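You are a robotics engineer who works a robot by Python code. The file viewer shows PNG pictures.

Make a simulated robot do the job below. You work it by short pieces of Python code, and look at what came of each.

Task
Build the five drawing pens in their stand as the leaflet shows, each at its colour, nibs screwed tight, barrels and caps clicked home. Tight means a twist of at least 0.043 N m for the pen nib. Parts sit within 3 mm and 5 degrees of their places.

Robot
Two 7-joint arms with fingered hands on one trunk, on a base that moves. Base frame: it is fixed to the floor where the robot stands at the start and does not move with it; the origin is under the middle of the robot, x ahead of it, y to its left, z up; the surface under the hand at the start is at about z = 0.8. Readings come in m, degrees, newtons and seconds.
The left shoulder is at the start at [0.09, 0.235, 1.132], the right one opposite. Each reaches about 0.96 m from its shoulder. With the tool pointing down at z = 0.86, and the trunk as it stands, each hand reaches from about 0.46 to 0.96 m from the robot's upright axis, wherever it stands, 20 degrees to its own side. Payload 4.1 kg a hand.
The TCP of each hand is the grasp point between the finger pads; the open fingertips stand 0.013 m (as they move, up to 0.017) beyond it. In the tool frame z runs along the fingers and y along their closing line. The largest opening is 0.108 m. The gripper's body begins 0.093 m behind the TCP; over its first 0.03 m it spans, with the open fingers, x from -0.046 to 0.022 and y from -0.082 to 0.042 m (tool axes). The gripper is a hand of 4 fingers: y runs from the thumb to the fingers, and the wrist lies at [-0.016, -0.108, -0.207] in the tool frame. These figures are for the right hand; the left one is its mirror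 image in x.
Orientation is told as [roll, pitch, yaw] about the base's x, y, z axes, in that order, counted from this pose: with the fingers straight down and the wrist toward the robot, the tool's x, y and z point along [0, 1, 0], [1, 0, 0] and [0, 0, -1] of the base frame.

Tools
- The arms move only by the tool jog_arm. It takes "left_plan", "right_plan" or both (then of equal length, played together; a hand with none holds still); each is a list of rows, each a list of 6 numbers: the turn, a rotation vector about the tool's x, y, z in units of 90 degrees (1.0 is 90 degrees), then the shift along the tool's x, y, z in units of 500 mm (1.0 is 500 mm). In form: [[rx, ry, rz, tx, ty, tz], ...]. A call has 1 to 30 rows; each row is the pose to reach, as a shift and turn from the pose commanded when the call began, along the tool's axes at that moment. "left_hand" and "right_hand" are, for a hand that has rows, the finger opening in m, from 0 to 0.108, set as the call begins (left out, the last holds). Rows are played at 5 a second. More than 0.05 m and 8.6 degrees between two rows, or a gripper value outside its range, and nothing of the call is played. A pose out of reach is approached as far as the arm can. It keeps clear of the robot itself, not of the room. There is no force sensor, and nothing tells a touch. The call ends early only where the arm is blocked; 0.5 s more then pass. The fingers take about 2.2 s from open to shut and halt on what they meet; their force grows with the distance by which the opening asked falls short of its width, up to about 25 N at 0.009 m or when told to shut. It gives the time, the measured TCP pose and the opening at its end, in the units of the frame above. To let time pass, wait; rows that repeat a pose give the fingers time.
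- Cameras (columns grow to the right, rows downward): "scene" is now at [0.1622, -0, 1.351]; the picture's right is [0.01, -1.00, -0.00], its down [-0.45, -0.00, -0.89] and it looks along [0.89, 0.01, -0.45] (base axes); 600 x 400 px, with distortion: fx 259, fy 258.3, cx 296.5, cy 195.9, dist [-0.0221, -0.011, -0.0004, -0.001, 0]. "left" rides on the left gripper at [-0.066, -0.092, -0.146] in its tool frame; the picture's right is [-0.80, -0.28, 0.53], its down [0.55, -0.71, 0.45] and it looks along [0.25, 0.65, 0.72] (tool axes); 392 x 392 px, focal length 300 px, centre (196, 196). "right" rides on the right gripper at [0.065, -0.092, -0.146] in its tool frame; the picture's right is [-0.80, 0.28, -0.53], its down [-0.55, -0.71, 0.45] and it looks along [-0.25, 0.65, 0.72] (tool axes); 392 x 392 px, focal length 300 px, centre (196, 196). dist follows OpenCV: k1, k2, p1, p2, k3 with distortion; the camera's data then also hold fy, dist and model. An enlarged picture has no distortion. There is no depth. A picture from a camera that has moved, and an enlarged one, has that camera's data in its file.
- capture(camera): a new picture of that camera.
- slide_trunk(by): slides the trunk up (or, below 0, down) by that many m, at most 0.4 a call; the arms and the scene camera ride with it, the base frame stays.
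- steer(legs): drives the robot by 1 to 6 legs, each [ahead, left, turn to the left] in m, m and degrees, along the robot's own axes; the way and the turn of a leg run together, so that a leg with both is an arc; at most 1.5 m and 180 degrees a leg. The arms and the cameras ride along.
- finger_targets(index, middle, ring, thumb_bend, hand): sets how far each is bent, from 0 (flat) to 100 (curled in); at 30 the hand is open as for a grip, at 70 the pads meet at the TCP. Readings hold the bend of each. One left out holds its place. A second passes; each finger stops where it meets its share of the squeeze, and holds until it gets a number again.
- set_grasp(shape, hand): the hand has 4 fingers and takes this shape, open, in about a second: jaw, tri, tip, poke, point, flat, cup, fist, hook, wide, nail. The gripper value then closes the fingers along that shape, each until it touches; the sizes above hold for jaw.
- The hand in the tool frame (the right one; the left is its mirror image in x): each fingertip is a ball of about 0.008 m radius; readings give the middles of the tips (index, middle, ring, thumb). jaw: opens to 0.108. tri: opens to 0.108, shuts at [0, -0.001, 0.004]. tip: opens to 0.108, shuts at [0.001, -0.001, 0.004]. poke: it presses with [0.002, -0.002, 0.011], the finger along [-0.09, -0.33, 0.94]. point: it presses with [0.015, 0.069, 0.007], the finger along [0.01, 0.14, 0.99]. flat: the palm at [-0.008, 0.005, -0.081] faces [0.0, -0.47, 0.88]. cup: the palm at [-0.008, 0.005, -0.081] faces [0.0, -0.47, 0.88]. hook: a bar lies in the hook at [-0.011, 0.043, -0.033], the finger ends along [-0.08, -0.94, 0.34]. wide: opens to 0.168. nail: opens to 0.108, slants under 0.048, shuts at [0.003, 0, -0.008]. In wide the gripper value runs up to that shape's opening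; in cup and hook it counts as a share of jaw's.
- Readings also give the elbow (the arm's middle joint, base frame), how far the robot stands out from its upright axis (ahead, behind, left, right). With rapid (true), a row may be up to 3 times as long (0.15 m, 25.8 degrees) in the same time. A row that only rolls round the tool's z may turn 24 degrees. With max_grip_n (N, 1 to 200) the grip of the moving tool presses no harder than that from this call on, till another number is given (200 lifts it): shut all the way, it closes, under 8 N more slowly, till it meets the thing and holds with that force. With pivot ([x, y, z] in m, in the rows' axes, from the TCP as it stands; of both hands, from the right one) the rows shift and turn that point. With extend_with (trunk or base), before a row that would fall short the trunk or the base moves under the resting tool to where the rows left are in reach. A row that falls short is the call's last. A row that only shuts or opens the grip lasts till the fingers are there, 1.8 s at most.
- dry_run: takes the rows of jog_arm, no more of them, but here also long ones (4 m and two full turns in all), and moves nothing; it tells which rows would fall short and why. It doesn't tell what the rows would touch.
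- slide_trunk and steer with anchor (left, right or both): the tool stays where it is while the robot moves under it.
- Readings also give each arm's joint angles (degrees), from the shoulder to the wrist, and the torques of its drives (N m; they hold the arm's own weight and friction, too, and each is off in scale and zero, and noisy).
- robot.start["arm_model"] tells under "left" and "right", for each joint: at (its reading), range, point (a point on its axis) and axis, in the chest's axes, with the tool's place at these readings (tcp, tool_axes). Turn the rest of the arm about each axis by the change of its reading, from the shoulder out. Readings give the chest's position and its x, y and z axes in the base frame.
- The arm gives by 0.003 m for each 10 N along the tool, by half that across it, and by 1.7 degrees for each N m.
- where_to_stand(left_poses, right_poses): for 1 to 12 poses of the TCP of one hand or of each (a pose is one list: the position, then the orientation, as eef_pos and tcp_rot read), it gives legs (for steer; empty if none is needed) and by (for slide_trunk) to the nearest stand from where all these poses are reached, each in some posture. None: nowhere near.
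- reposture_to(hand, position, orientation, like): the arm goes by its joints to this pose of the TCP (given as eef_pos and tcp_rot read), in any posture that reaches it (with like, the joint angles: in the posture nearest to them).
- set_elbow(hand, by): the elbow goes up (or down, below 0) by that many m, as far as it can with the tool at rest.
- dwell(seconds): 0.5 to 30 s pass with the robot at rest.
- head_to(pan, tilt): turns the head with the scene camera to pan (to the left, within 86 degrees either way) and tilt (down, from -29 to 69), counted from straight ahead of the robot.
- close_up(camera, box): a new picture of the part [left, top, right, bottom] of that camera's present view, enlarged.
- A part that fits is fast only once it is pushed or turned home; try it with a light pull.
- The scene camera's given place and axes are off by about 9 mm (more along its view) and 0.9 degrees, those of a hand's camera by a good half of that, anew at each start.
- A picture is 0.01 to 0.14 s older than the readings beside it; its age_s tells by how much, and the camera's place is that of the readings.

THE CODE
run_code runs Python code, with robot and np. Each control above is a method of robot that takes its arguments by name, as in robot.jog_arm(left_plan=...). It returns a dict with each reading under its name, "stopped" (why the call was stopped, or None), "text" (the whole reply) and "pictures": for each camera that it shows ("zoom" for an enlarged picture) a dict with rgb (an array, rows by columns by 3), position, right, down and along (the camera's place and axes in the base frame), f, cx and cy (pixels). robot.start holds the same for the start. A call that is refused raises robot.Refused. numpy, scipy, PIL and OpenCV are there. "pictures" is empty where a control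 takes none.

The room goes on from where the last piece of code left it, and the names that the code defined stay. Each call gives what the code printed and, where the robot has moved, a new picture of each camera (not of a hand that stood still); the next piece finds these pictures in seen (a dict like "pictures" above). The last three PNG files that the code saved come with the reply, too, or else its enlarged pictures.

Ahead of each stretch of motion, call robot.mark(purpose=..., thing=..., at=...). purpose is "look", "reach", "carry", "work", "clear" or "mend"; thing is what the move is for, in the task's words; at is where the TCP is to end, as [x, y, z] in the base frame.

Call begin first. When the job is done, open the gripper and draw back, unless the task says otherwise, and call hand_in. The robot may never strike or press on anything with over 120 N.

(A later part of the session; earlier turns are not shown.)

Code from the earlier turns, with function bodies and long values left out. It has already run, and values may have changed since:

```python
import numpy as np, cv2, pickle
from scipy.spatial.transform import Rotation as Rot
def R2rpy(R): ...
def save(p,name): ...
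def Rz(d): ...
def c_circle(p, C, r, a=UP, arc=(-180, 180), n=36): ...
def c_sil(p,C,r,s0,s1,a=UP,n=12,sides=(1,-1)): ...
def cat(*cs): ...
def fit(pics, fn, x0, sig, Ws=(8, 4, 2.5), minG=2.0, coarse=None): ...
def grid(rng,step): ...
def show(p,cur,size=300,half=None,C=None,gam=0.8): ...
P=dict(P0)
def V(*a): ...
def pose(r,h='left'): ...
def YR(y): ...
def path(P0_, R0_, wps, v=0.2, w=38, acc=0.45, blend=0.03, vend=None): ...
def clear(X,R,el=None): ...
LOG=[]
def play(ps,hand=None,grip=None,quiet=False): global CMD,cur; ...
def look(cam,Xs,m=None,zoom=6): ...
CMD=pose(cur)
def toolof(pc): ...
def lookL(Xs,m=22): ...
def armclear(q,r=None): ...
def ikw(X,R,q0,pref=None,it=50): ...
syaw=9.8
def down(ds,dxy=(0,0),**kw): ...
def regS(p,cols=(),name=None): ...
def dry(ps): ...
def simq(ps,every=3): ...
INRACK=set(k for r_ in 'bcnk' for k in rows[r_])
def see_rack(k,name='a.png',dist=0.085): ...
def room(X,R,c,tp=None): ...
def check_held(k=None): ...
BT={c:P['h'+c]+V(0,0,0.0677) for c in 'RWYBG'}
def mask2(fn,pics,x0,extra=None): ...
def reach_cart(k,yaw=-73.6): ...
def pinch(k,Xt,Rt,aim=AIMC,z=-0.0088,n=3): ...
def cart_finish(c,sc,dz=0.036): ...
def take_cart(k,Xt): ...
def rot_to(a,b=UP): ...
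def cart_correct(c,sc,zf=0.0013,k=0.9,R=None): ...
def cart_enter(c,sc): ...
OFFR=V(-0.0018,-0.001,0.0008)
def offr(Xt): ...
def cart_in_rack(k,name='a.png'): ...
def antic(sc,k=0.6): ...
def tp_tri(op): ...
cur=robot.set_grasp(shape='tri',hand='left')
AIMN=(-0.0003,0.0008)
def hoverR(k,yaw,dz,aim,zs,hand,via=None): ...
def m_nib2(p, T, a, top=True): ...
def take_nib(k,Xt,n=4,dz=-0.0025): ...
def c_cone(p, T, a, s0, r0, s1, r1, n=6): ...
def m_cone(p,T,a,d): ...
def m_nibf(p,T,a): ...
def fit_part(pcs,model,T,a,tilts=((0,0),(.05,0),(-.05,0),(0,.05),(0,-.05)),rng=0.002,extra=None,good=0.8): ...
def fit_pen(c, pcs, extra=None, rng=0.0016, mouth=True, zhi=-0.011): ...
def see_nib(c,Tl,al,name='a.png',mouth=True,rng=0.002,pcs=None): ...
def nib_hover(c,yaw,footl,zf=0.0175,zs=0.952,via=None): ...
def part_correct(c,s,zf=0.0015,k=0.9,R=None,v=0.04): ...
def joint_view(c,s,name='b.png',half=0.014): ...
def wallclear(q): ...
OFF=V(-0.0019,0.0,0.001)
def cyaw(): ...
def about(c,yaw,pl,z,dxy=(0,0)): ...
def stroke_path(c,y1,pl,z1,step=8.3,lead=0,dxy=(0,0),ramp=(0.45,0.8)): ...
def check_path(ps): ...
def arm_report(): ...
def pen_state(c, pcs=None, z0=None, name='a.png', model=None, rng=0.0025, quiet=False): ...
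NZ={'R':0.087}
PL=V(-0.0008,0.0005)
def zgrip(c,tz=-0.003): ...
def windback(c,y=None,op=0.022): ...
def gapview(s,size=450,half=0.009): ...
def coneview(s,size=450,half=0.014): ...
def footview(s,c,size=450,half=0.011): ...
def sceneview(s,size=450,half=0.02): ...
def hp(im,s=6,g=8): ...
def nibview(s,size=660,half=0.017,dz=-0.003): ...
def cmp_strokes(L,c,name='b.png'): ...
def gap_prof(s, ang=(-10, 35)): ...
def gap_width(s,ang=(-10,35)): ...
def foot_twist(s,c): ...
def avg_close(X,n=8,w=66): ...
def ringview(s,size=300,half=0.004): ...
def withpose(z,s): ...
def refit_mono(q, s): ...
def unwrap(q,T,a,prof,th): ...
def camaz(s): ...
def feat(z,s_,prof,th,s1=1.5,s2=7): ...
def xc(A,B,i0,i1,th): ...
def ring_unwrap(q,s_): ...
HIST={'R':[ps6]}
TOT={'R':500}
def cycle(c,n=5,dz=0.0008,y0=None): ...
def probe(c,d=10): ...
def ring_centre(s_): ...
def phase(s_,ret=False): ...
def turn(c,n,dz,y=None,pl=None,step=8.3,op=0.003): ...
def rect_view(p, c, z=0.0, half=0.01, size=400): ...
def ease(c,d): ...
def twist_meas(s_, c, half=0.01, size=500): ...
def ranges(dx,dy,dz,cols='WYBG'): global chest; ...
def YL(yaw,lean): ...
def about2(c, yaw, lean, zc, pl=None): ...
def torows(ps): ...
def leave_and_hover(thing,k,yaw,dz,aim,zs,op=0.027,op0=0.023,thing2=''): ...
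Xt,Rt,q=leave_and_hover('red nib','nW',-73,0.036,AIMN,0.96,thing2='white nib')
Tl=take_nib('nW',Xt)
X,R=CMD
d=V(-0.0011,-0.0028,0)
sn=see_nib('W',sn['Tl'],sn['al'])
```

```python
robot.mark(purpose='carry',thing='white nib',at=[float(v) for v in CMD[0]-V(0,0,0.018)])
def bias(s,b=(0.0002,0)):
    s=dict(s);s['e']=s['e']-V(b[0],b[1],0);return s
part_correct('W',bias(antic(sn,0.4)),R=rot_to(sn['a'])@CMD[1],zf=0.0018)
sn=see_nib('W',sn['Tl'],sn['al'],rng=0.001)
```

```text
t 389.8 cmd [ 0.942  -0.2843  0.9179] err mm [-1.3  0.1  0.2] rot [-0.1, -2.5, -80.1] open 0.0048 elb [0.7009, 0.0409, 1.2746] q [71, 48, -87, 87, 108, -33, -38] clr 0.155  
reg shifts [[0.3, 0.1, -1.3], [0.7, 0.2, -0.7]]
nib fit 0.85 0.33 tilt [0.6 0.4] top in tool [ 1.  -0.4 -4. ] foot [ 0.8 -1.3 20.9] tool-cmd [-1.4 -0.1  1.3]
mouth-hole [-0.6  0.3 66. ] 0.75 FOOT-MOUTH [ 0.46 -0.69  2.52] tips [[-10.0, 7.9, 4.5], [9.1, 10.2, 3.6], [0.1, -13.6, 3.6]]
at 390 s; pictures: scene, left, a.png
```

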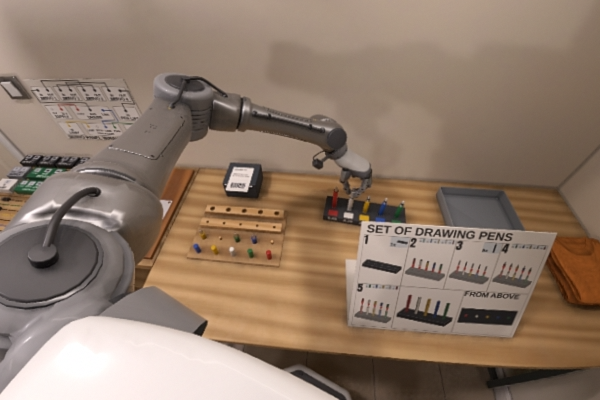

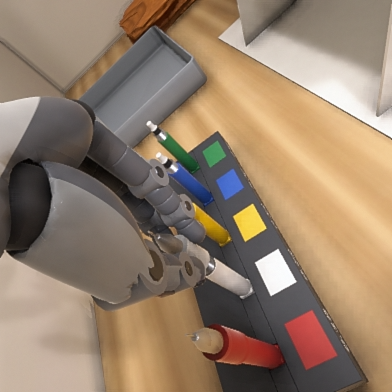

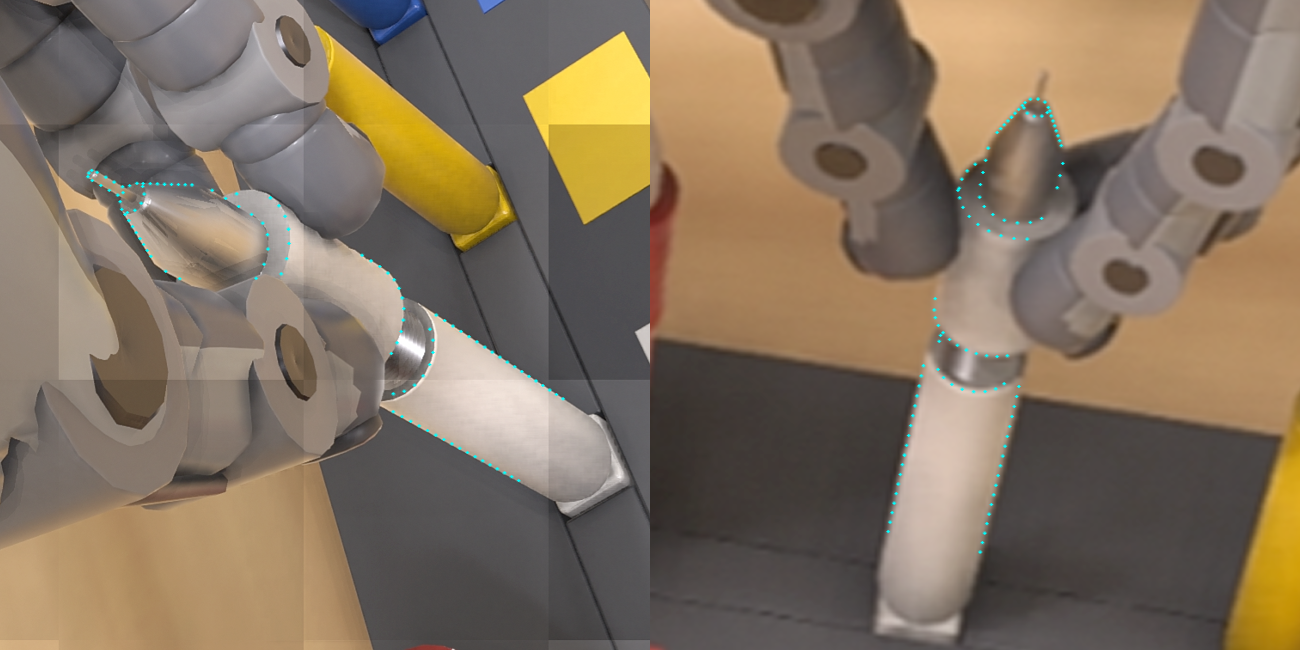

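```python
BT['W']=P['hW']+V(-0.0003,0.0001,0.0672)
down([0.3,1.1,2.1,3.1,4.0],dxy=(0.0,0.0004))
s0=sn;sn=see_nib('W',sn['Tl'],sn['al'],rng=0.001,mouth=False);print(cur['left_joint torques'])
```

```text
t 391.3 cmd [ 0.942  -0.2839  0.9139] err mm [-2.3  0.6 -1. ] rot [-0.1, -2.5, -80.0] open 0.0049 elb [0.7048, 0.0406, 1.2722] q [70, 48, -87, 87, 108, -33, -38] clr 0.155  
reg shifts [[0.1, 0.4, -1.9], [0.8, 0.1, -0.7]]
nib fit 0.77 0.42 tilt [0.6 0.2] top in tool [ 1.  -0.6 -4.1] foot [ 0.8 -1.6 20.9] tool-cmd [-1.8 -0.1  1.4]
mouth-hole [-0.6  0.1 67.2] 0.8 FOOT-MOUTH [-0.    0.13 -2.6 ] tips [[-10.0, 7.9, 4.5], [9.1, 10.2, 3.6], [0.0, -15.6, 4.2]]
[24.65, 9.13, 7.46, 1.01, -0.41, 0.69, 0.38]
at 391 s; pictures: scene, left, a.png
```

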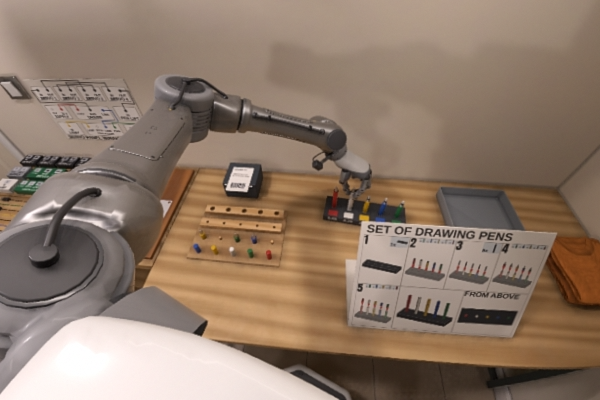

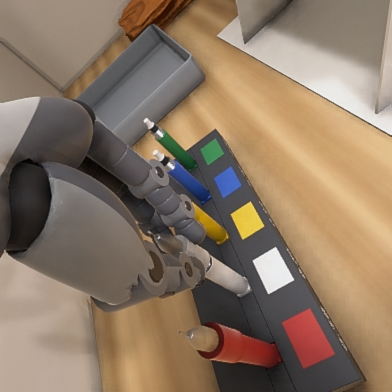

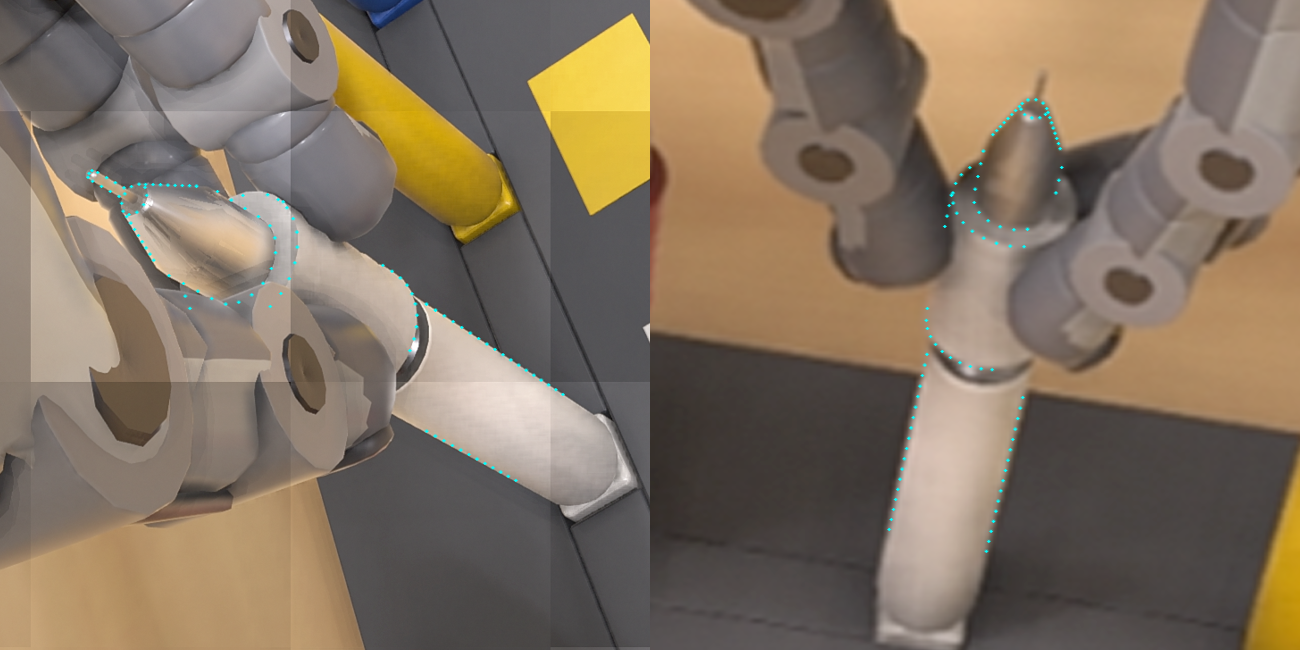

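```python
def prof(D,step=8.3,ramp=(0.45,0.8)):
    n=max(2,int(np.ceil(D/step-2*sum(ramp)+2*len(ramp))));w=np.ones(n)
    for i,f in enumerate(ramp):
        if i<n//2: w[i]=w[-1-i]=f
    while D*w.max()/w.sum()>step: n+=1;w=np.insert(w,n//2,1.0)
    return np.cumsum(w)/w.sum()
YAW=cyaw()
def first_stroke(c,s,y1,dz1,dz2):
    global YAW
    X,R=CMD;G=s['T']-s['a']*0.007;pl=s['Rt'].T@(G-s['Xt']);y0=cyaw()
    ps=[(X-V(0,0,dz1*f),R) for f in (0.4,0.8)];g0=X+OFF+R@pl;u=prof(y0-y1)
    for i,f in enumerate(u):
        Ri=Rz((y1-y0)*f)@R;g=g0+(P['h'+c]-g0)*min(1,(i+1)/4);g[2]=g0[2]-dz1-dz2*f;ps.append((g-Ri@pl-OFF,Ri))
    check_path(ps);play(ps);arm_report();YAW=y1;TOT[c]=y0-y1
robot.mark(purpose='work',thing='white nib',at=[float(v) for v in CMD[0]-V(0,0,0.005)])
first_stroke('W',sn,-125,0.0028,0.0012)
NZ['W']=0.0863;HIST['W']=[pen_state('W')];print(phase(HIST['W'][0]),gap_width(HIST['W'][0]),twist_meas(HIST['W'][0],'W'))
```

```text
t 393.6 cmd [ 0.9421 -0.2836  0.9099] err mm [-1.4 -0.   1.4] rot [-0.3, -3.0, -125.0] open 0.0061 elb [0.7282, -0.0554, 1.2281] q [69, 32, -72, 54, 121, -78, -94] clr 0.193  
  leaflet 196 wall 36 tq [25.39, 7.79, 4.75, 0.72, 0.1, -0.09, 0.28]
reg shifts [[1.0, 1.1, -0.4], [0.9, 0.2, -0.5]]
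W lean at mouth [-0.4 -0.5] TOP 86.77 fit 0.72 0.39 | axis in tool [ 0.8 -1.1] top z in tool -5.1 tool-cmd [-2.3 -0.7  1.5] tips [[-10.0, 7.9, 4.5], [8.8, 9.8, 3.5], [0.3, -14.1, 3.2]]
(13.0, 3.4) (0.98, 0.45, 50.6) [(1, np.float64(0.98), np.float64(-1.25))]
at 394 s; pictures: scene, left, a.png
```

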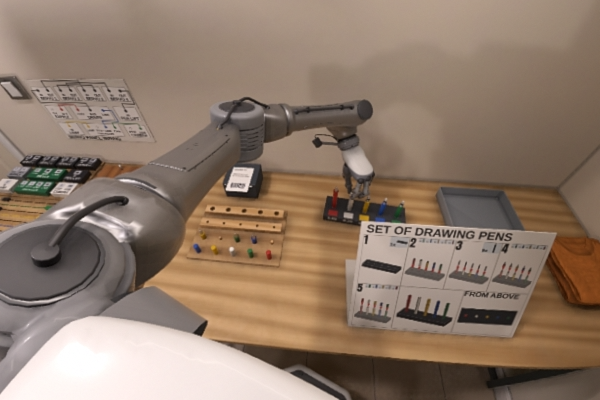

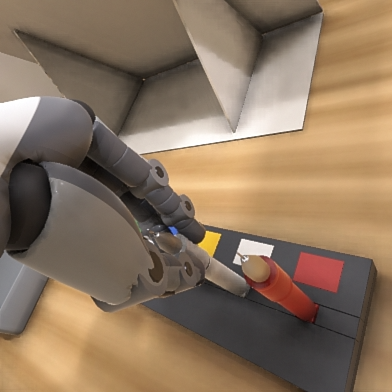

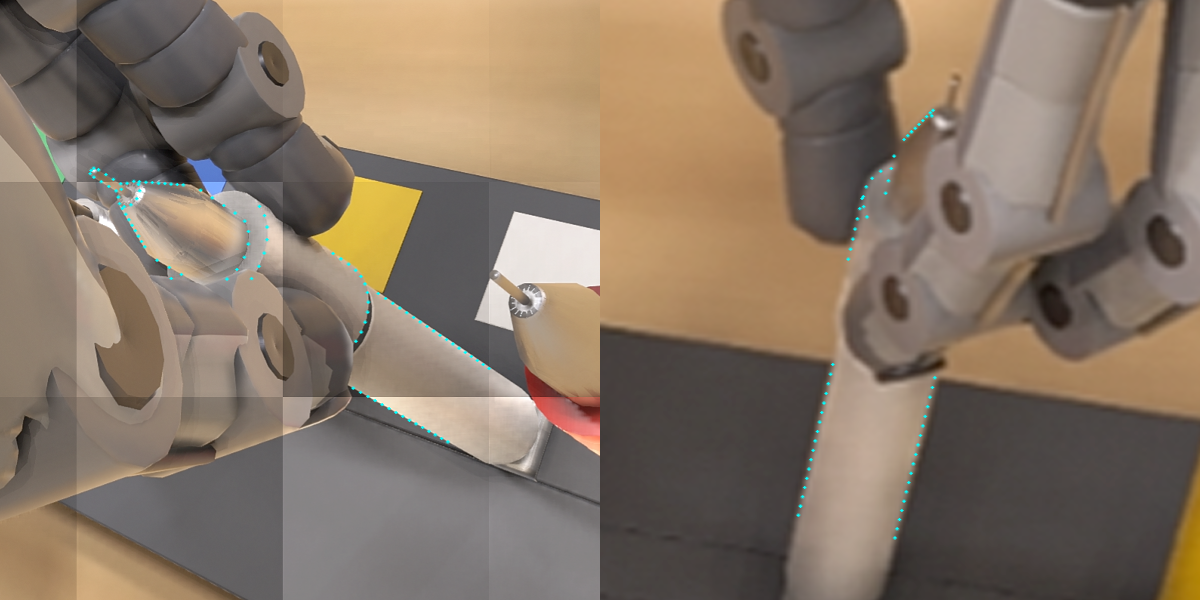

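```python
LEAN=0.0
def zc_of(c): return P['h'+c][2]+NZ[c]-0.0075
def sweep_path(c,y1,lean1,zc0,zc1,lead=1,step=8.3,ramp=(0.45,0.8),pl=None):
    u=prof(abs(y1-YAW),step,ramp);n=len(u);X0,R0_=about2(c,YAW,LEAN,zc0,pl);d0=CMD[0]-X0;dR=Rot.from_matrix(R0_.T@CMD[1]).as_rotvec();ps=[CMD]*lead
    for i,f in enumerate(u):
        g=max(0,1-(i+1)/min(5,n));X,R=about2(c,YAW+(y1-YAW)*f,LEAN+(lean1-LEAN)*min(1,(i+1)/min(9,n)),zc0+(zc1-zc0)*f,pl)
        ps.append((X+d0*g,R@Rot.from_rotvec(dR*g).as_matrix()))
    return ps
def check2(c,ps,op,verbose=True):
    q=np.array(cur['left_joint angles']);lf=wl=9;rm=99
    for X,R in ps:
        q,ok=ikw(X,R,q,it=14);assert ok,('ik',q)
        lf=min(lf,min(armclear(q)));wl=min(wl,wallclear(q));rm=min(rm,min(room(X,R,c,tp_tri(op)).values()))
    if verbose: print('  plan: rows',len(ps),'leaflet',round(lf*1000),'wall',round(wl*1000),'room',rm,'q end',np.round(q).astype(int).tolist())
    assert lf>0.018 and wl>0.026 and rm>3.5 and len(ps)<=30
    d=dry(ps);assert d.startswith('every'),d
def back(c,y,lean,op=0.022,quiet=False):
    global YAW,LEAN
    ps=sweep_path(c,y,lean,zc_of(c),zc_of(c),lead=1,step=8.35,ramp=(0.6,));check2(c,ps,op,not quiet)
    play(ps,hand=op,grip=12,quiet=quiet);YAW,LEAN=y,lean
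    if not quiet: arm_report()
def fwd(c,y,n=6,op=0.003,lead=2,press=0.0004,quiet=False):
    global YAW
    D=YAW-y;dz=D/360*0.0008;zc=(CMD[0]+OFF+CMD[1]@V(PL[0],PL[1],0.004))[2]
    ps=sweep_path(c,y,LEAN,zc,zc-dz-press,lead=lead);check2(c,ps,0.012,not quiet)
    play(ps,hand=op if lead else None,grip=n if lead else None,quiet=quiet);YAW=y;TOT[c]+=D;NZ[c]=max(0.0839,NZ[c]-dz)
    if not quiet: arm_report()
def mono_state(c,name='a.png'):
    # left camera only, height taken as known
    H=P['h'+c];i='RWYBG'.index(c);piv=H-V(0,0,0.010)
    pl=lookL([P['p'+k] for k in 'RWYBG'[max(0,i-2):i+3]]+[H,H+V(0,0,0.125)]+[H+Rz(syaw)@V(a,b,0) for a in (-0.047,0.047) for b in (-0.06,0.06)],32)
    import io,contextlib
    with contextlib.redirect_stdout(io.StringIO()): p=regS(pl,'RWYBG')
    def geo(x):
        M=H+V(x[0],x[1],0.0672);a=(M-piv)/np.linalg.norm(M-piv);return M,a,M+a*(NZ[c]-0.0672)
    def f0(p,x):
        M,a,T=geo(x);return cat(m_nibf(p,T,a),c_sil(p,M,0.0069,-0.05,-0.014,a,n=18))
    x=np.zeros(2)
    for Ws,co in (((6,4),grid(0.004,0.0004)),((3,2,2),None)):
        fn=mask2(f0,[p],x);x,inf=fit([p],fn,x,[.002,.002],Ws=Ws,coarse=co)
    M,a,T=geo(x);Xt,Rt=toolof(p);mid=Xt+Rt@V(0,0,0.004);G=M+a*((mid[2]-M[2])/a[2])
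    s_=dict(x=x,Xt=Xt,Rt=Rt,pcs=[p],T=T,a=a)
    print(c,'t',cur['t'],'total',round(TOT[c]),'lean at mouth',np.round(x*1000,1),'fit',inf['inl'],'reg',np.round(p['shift']*1000,1),'| axis in tool',np.round((Rt.T@(G-Xt))[:2]*1000,1),'grip under top',round((T[2]-mid[2])*1000,1),'tips',np.round(np.array(cur['left_fingertips'])[[0,1,3]]*1000,1).tolist(),'phase',phase(s_),'twist',[(k,float(f),float(t)) for k,f,t in twist_meas(s_,c)])
    save(np.hstack([show(p,fn(p,x),500,half=0.042,C=M),nibview(s_,500,0.02),rect_view(p,c,0.0025,size=500)]),name);HIST[c].append(s_);return s_
NZ['W']=0.0863
back('W',30,12)
s_=mono_state('W')
```

```text
plan: rows 21 leaflet 41 wall 33 room 11.1 q end [60, 36, -75, 92, 44, -86, 106]
t 399.0 cmd [ 0.9432 -0.2826  0.9115] err mm [-1.5  0.3  1.3] rot [-0.2, 12.3, 29.9] open 0.0217 elb [0.7201, -0.011, 1.2546] q [72, 39, -92, 95, 53, -76, 116] clr 0.093  
  leaflet 41 wall 150 tq [25.32, 8.12, 7.63, 0.45, -1.08, -0.09, 0.33]
W t 399.0 total 45 lean at mouth [-0.1 -0.2] fit 0.4 reg [-0.4 -0.2 -0.2] | axis in tool [-0.7 -0.2] grip under top 7.0 tips [[-9.5, 18.8, 5.1], [9.0, 17.9, 4.3], [1.2, -20.1, 3.0]] phase (9.9, 3.8) twist [(3, 0.92, -0.75)]
at 399 s; pictures: scene, left, a.png
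```

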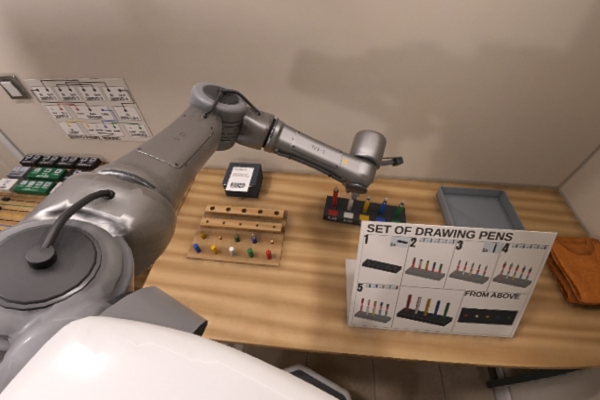

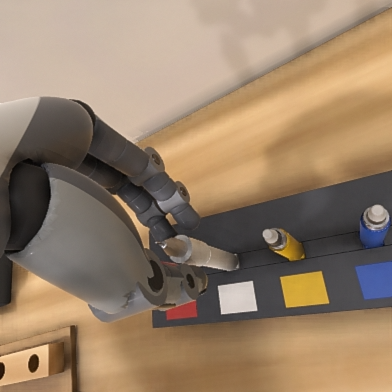

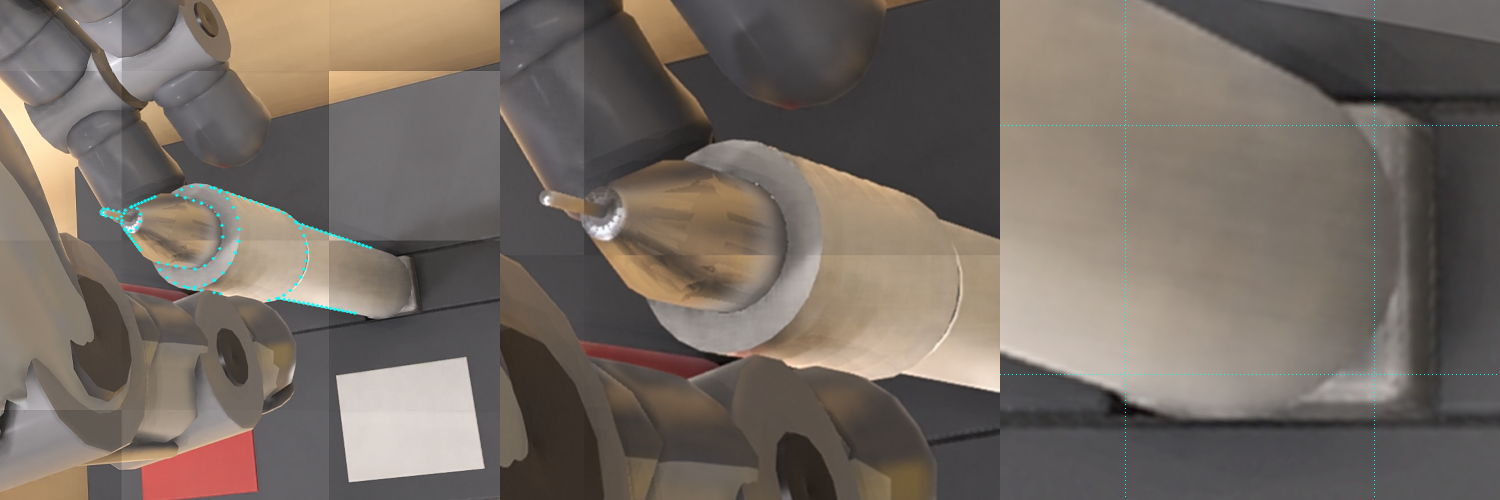

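```python
fwd('W',-185)
s_=mono_state('W')
```

```text
plan: rows 30 leaflet 43 wall 70 room 11.9 q end [76, 24, -83, 57, 105, -91, -135]
t 406.1 cmd [ 0.9429 -0.2842  0.9107] err mm [-0.4  0.3 -0.4] rot [0.1, 11.7, 175.0] open 0.0097 elb [0.7412, -0.1121, 1.2576] q [77, 26, -85, 59, 107, -90, -135] clr 0.165  
  leaflet 166 wall 86 tq [27.51, 8.36, 5.28, -0.72, -0.7, -0.19, 0.31]
W t 406.1 total 260 lean at mouth [-0.2  1.8] fit 0.52 reg [ 0.8 -0.5 -1.6] | axis in tool [-1.5  1.4] grip under top 6.8 tips [[-9.9, 13.9, 3.8], [9.5, 10.4, 2.2], [0.0, -12.9, 3.2]] phase (1.9, 1.9) twist [(0, 0.85, 4.0)]
at 406 s; pictures: scene, left, a.png
```

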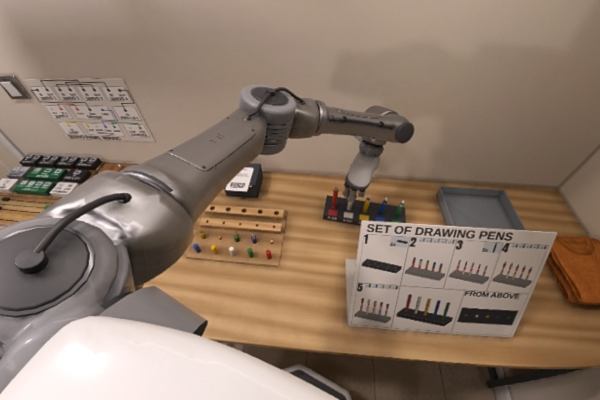

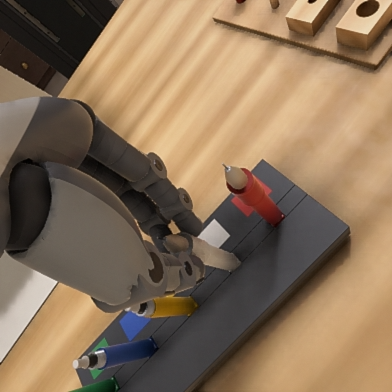

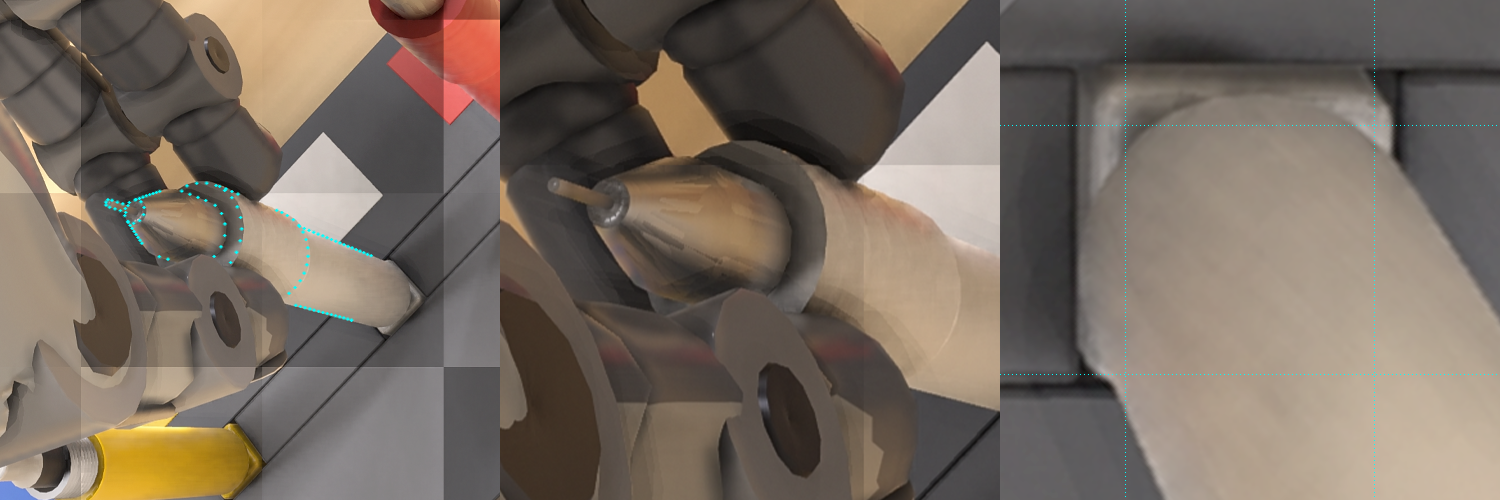

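```python
z_=NZ['W'];s2=pen_state('W');NZ['W']=z_
p=s2['pcs'][1]
save(np.hstack([show(p,c_circle(p,P['hW']+V(0,0,0.0592),0.007,n=6),500,half=0.02),rect_view(p,'W',0.0025,size=500),rect_view(HIST['W'][0]['pcs'][1],'W',0.0025,size=500)]),'b.png')
print(twist_meas(dict(pcs=[p]),'W'),twist_meas(dict(pcs=[HIST['W'][0]['pcs'][1]]),'W'))
```

```text
reg shifts [[1.4, -0.5, -0.9], [0.7, 0.0, -0.6]]
W lean at mouth [1. 3.] TOP 89.15 fit 0.72 0.47 | axis in tool [-3.1 -0.3] top z in tool -6.5 tool-cmd [-1.7  1.3  1.3] tips [[-9.9, 13.9, 3.8], [9.5, 10.4, 2.2], [0.0, -12.9, 3.2]]
[(2, np.float64(1.0), np.float64(-0.5))] [(2, np.float64(1.0), np.float64(-1.75))]
at 406 s; pictures: a.png, b.png
```

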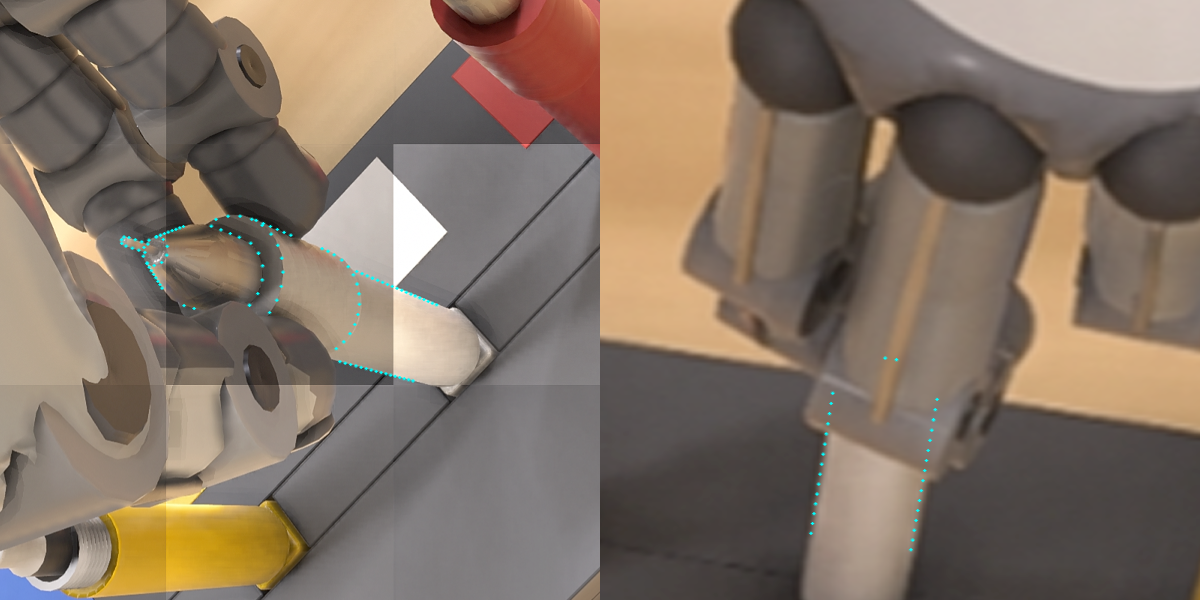

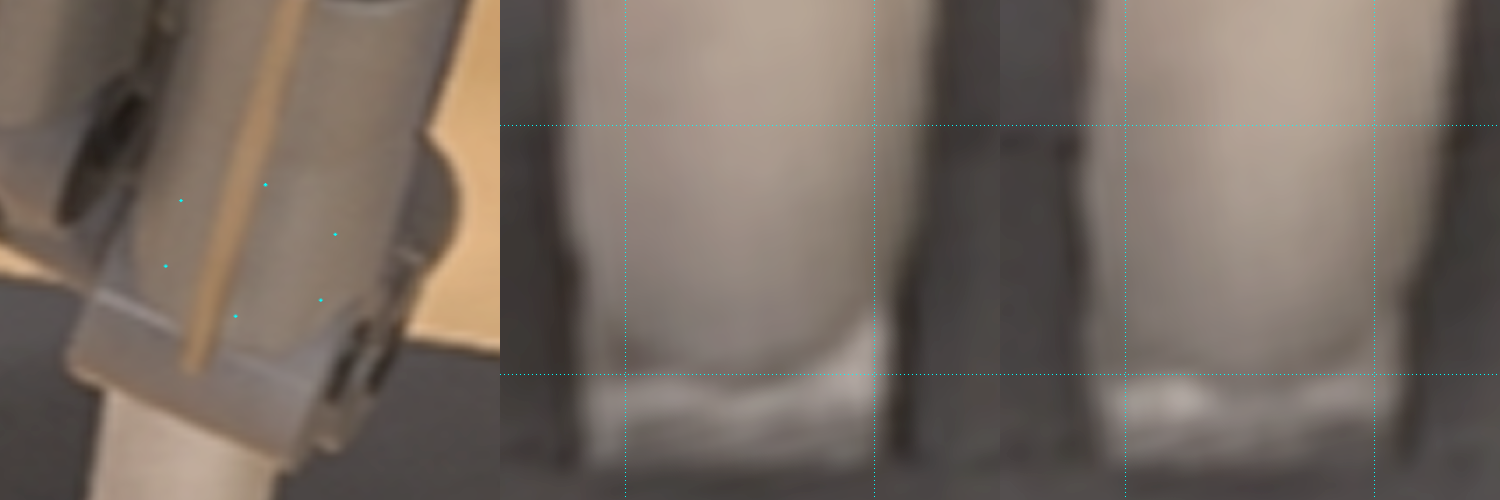

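```python
BT['W']=P['hW']+V(0,0.001,0.0672)
back('W',-80,12)
z_=NZ['W'];s2=pen_state('W');NZ['W']=z_
print(gap_width(s2));save(np.hstack([gapview(s2),sceneview(dict(s2,c='W'),450,0.04)]),'b.png')
```

```text
plan: rows 15 leaflet 139 wall 70 room 11.9 q end [65, 41, -75, 83, 87, -54, -24]
t 410.4 cmd [ 0.9442 -0.2837  0.9111] err mm [-0.6  0.5 -0.1] rot [-0.3, 11.8, -80.0] open 0.0217 elb [0.7245, -0.0048, 1.296] q [78, 43, -95, 85, 101, -40, -25] clr 0.138  
  leaflet 139 wall 113 tq [25.58, 8.55, 7.62, -1.22, -0.43, 0.6, 0.21]
reg shifts [[-0.3, -0.0, -0.9], [0.8, 0.2, -0.6]]
W lean at mouth [0.7 2.4] TOP 86.85 fit 0.72 0.43 | axis in tool [-0.7 -1.9] top z in tool -3.2 tool-cmd [-0.7  0.4  1.6] tips [[-9.1, 19.1, 4.0], [9.3, 18.7, 4.3], [1.4, -19.4, 3.7]]
(0.54, 0.94, 62.8)
at 410 s; pictures: scene, left, a.png, b.png
```

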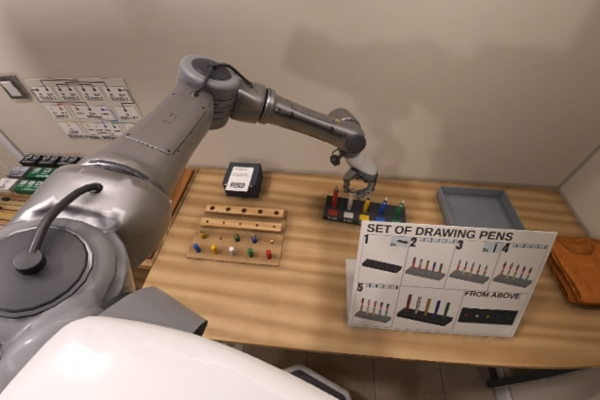

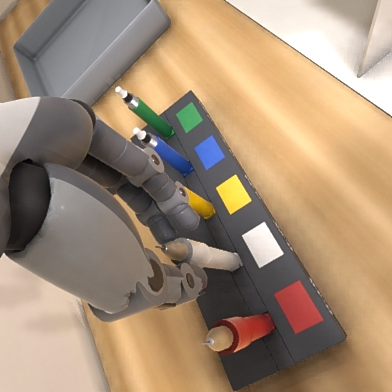

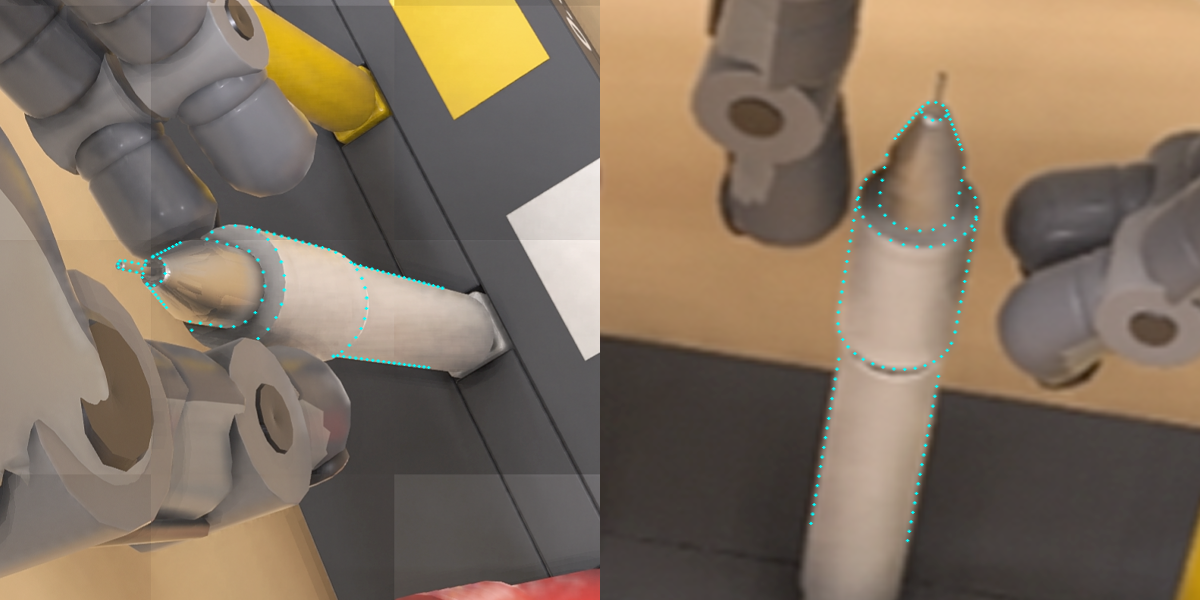

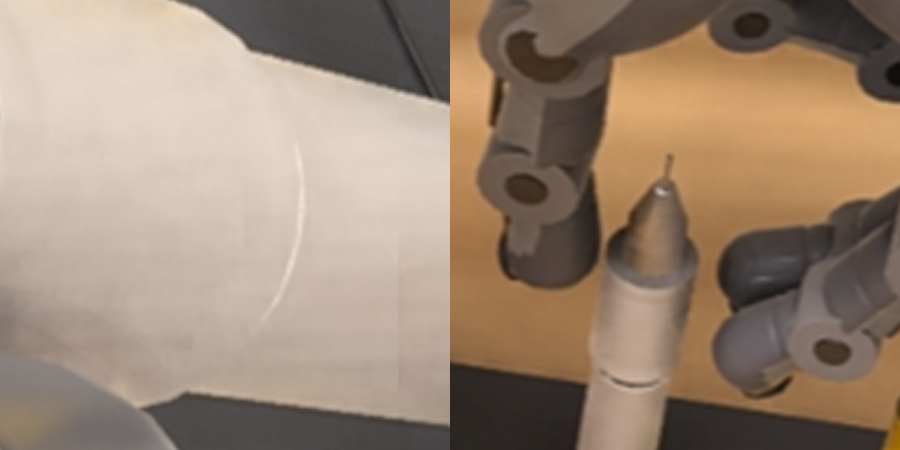

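```python
def play(ps,hand=None,grip=None,quiet=False,rapid=False):
    global CMD,cur
    mc=min(min(clear(X,R).values()) for X,R in ps)
    assert mc>0.012,('leaflet',mc)
    while ps:
        a,ps=ps[:30],ps[30:];kw={}
        if hand is not None: kw['left_hand']=hand
        if grip is not None: kw['max_grip_n']=grip
        if rapid: kw['rapid']=True
        r=robot.jog_arm(left_plan=[[float(v) for v in row] for row in torows(a)],**kw);cur=r;CMD=(a[-1][0].copy(),a[-1][1].copy())
        X,R=pose(r);LOG.append((CMD,X,R,r))
        if not quiet or r['stopped']: print('t',r['t'],'cmd',CMD[0],'err mm',np.round((X-CMD[0])*1000,1),'rot',r['left_tcp_rot'],'open',r['left_opening'],'q',np.round(r['left_joint angles']).astype(int).tolist(),'STOP' if r['stopped'] else '',r['stopped'] or '')
        if r['stopped']: print(r['text']); raise RuntimeError('stopped')
        ae=np.degrees(Rot.from_matrix(R.T@CMD[1]).magnitude())
        if ae>3 or np.linalg.norm(X-CMD[0])>0.012: print(r['text']);raise RuntimeError('fell short')
    return r
def stepfor(D,lead): return max(8.3,D/(30-lead-1.6))
def back(c,y,lean,op=0.022,quiet=False):
    global YAW,LEAN
    st_=stepfor(abs(y-YAW),1);ps=sweep_path(c,y,lean,zc_of(c),zc_of(c),lead=1,step=st_);check2(c,ps,op,not quiet)
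    play(ps,hand=op,grip=12,quiet=quiet,rapid=st_>8.3);YAW,LEAN=y,lean
    if not quiet: arm_report()
def fwd(c,y,n=6,op=0.003,lead=2,press=0.0004,quiet=False):
    global YAW
    D=YAW-y;dz=D/360*0.0008;zc=(CMD[0]+OFF+CMD[1]@V(PL[0],PL[1],0.004))[2];st_=stepfor(D,lead)
    ps=sweep_path(c,y,LEAN,zc,zc-dz-press,lead=lead,step=st_);check2(c,ps,0.012,not quiet)
    play(ps,hand=op if lead else None,grip=n if lead else None,quiet=quiet,rapid=st_>8.3);YAW=y;TOT[c]+=D;NZ[c]=max(0.0839,NZ[c]-dz)
    if not quiet: arm_report()
NZ['W']=0.0861
back('W',35,12);fwd('W',-205)
s_=mono_state('W')
def scene_twist(c):
    import io,contextlib
    with contextlib.redirect_stdout(io.StringIO()): p=regS(look('scene',[P['h'+c]+V(0,0,0.13),P['hR']+V(-0.05,0.035,0),P['hG']+V(0.05,-0.035,0),P['hR']+V(0.05,0.04,0)],8),'RWYBG')
    print('   scene: stand shift',np.round(p['shift']*1000,1),'twist',float(twist_meas(dict(pcs=[p]),c)[0][2]));return p
p=scene_twist('W')
```

```text
plan: rows 17 leaflet 41 wall 110 room 9.1 q end [65, 36, -81, 92, 49, -84, 115]
t 414.3 cmd [ 0.9431 -0.2826  0.9113] err mm [-1.5  1.6  0.4] rot [0.0, 12.2, 35.1] open 0.0217 q [74, 39, -94, 95, 56, -76, 122]  
  leaflet 42 wall 150 tq [24.98, 6.82, 7.38, -0.13, -1.12, -0.19, 0.27]
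  plan: rows 30 leaflet 43 wall 70 room 9.1 q end [78, 24, -88, 59, 102, -93, -151]
t 421.4 cmd [ 0.9427 -0.2841  0.9104] err mm [-1.1  0.9  1.2] rot [0.1, 11.7, 154.8] open 0.0108 q [79, 25, -89, 62, 104, -92, -150]  
  leaflet 148 wall 81 tq [27.29, 7.73, 5.86, -0.5, -0.76, -0.42, 0.31]
W t 421.4 total 500 lean at mouth [-1.   0.4] fit 0.51 reg [ 0.8 -0.9 -0.6] | axis in tool [0.6 1.6] grip under top 7.8 tips [[-8.8, 10.7, 4.1], [10.5, 12.0, 4.5], [0.0, -13.1, 3.0]] phase (19.0, 1.7) twist [(0, 0.98, 1.75)]
   scene: stand shift [ 1.   0.3 -0.5] twist 0.0
at 421 s; pictures: scene, left, a.png
```

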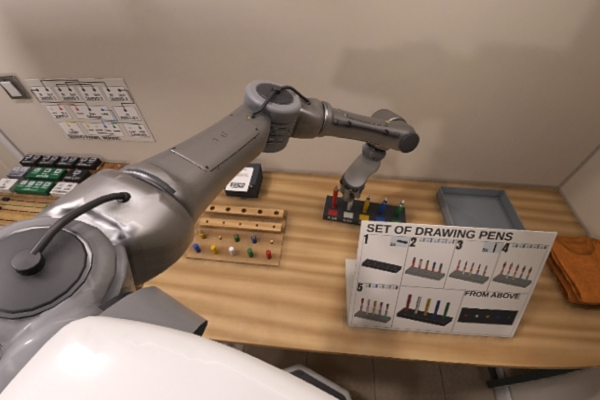

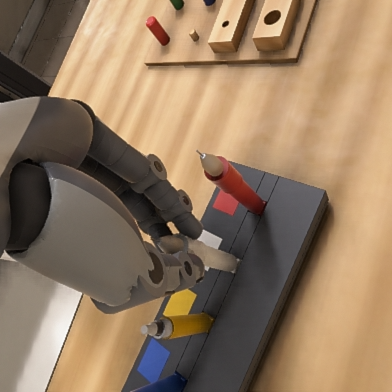

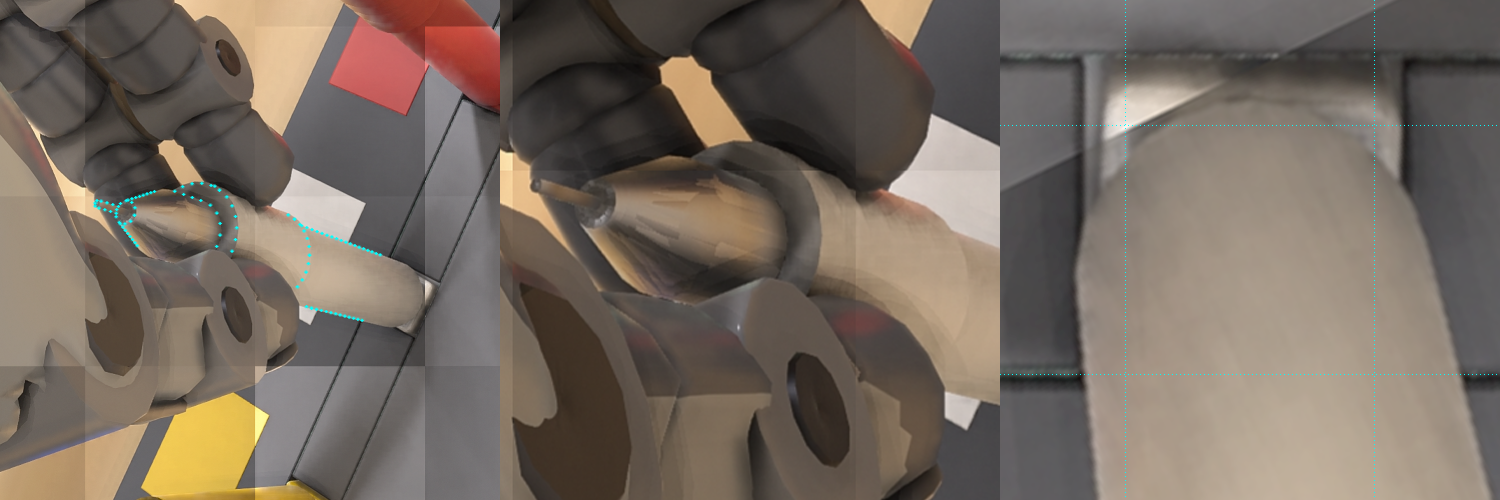

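```python
for i in range(2):
    back('W',35,12,quiet=True);fwd('W',-205,quiet=True);arm_report()
    s_=mono_state('W');p=scene_twist('W')
```

```text
leaflet 149 wall 80 tq [27.38, 8.4, 4.97, -0.87, -0.66, -0.36, 0.3]
W t 435.6 total 740 lean at mouth [ 0.3 -0.1] fit 0.63 reg [ 1.2 -1.9 -0.5] | axis in tool [0.4 0.2] grip under top 7.8 tips [[-9.4, 11.1, 4.3], [9.5, 11.3, 2.6], [0.0, -15.2, 3.1]] phase (3.3, 1.1) twist [(0, 0.98, 2.25)]
   scene: stand shift [ 0.7  0.  -0.6] twist 1.75
  leaflet 148 wall 81 tq [27.37, 9.08, 4.5, -0.67, -0.72, -0.43, 0.32]
W t 450.0 total 980 lean at mouth [0.7 0.7] fit 0.58 reg [ 0.9 -0.2 -0.8] | axis in tool [-1.3  1.1] grip under top 7.0 tips [[-8.6, 12.6, 4.6], [10.5, 10.7, 3.8], [-0.5, -14.6, 2.5]] phase (7.3, 2.0) twist [(0, 0.98, 3.25)]
   scene: stand shift [ 1.   0.2 -0.6] twist 1.25
at 450 s; pictures: scene, a.png
```

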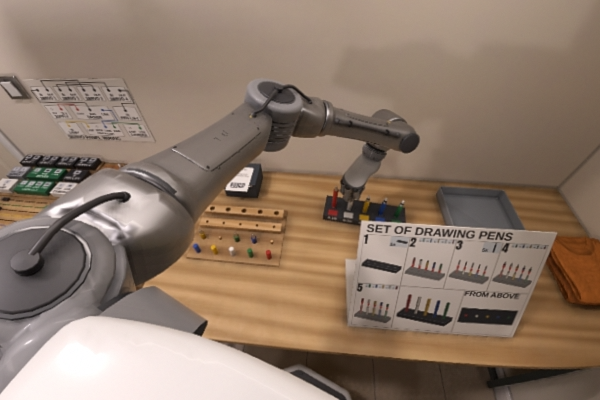

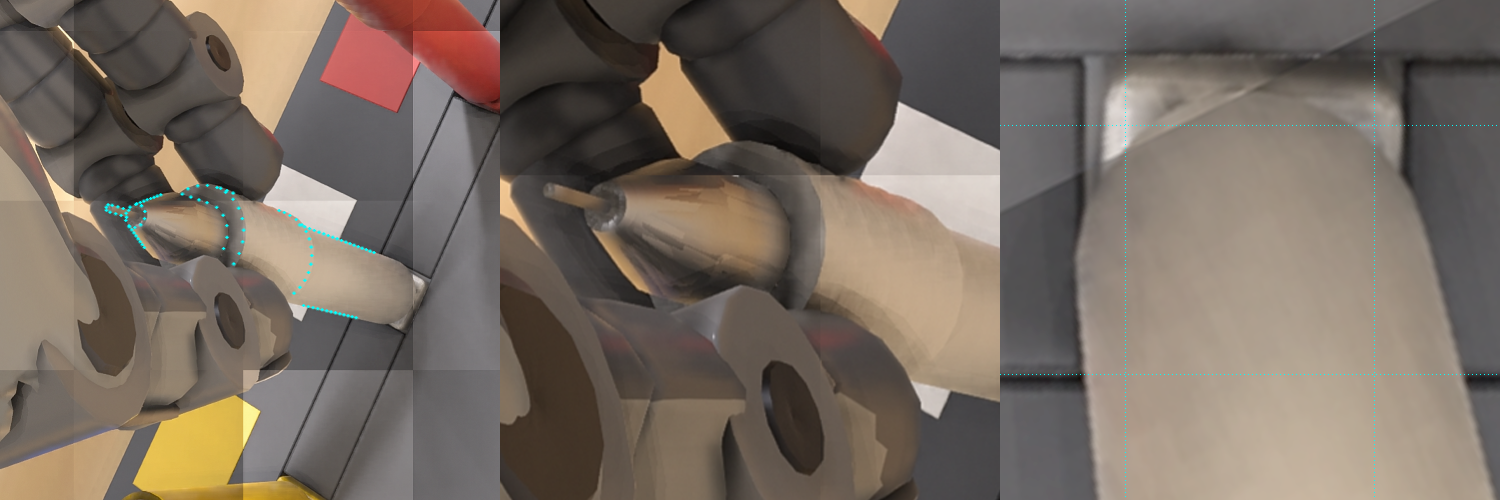

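```python
def probe2(c,d=10,name='b.png'):
    global YAW
    prev=HIST[c][-1];zc=(CMD[0]+OFF+CMD[1]@V(PL[0],PL[1],0.004))[2]
    ps=sweep_path(c,YAW-d,LEAN,zc,zc,lead=0,step=8.3,ramp=(0.7,) if abs(d)>12 else ());check2(c,ps,0.012,False);play(ps,quiet=True);YAW-=d;TOT[c]+=d
    s_=mono_state(c);p0,p1=phase(prev),phase(s_);dn=(p0[0]-p1[0]+8)%22.5-8
    print(f'   PROBE hand {d}, nib {dn:.1f}  (phase {p0}->{p1})')
    save(cv2.resize(np.clip(np.vstack([phase(x_,True)[2] for x_ in (prev,s_)]),0,255).astype(np.uint8),(1440,240)),name)
back('W',35,12,quiet=True);fwd('W',-120,n=9,op=0.0,quiet=True);arm_report()
s_=mono_state('W');p=scene_twist('W')
probe2('W')
```

```text
leaflet 177 wall 81 tq [26.13, 9.12, 6.28, -0.32, -0.06, -0.12, 0.38]
W t 462.8 total 1135 lean at mouth [-0.8 -1.3] fit 0.49 reg [ 0.9 -0.4 -1. ] | axis in tool [-1.8  1.4] grip under top 8.2 tips [[-10.5, 12.5, 3.4], [9.6, 8.3, 3.2], [0.0, -12.3, 3.5]] phase (12.3, 2.5) twist [(1, 0.99, 4.25)]
   scene: stand shift [ 0.6  0.2 -0.5] twist 6.0
W t 463.7 total 1145 lean at mouth [-1.4 -0.6] fit 0.65 reg [ 1.5  0.2 -0.8] | axis in tool [-2.3  1.8] grip under top 8.7 tips [[-10.5, 12.5, 3.4], [10.8, 8.9, 3.0], [-1.2, -11.7, 3.9]] phase (12.0, 4.7) twist [(1, 1.0, 4.25)]
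   PROBE hand 10, nib 0.3  (phase (12.3, 2.5)->(12.0, 4.7))
at 464 s; pictures: scene, left, a.png, b.png
```

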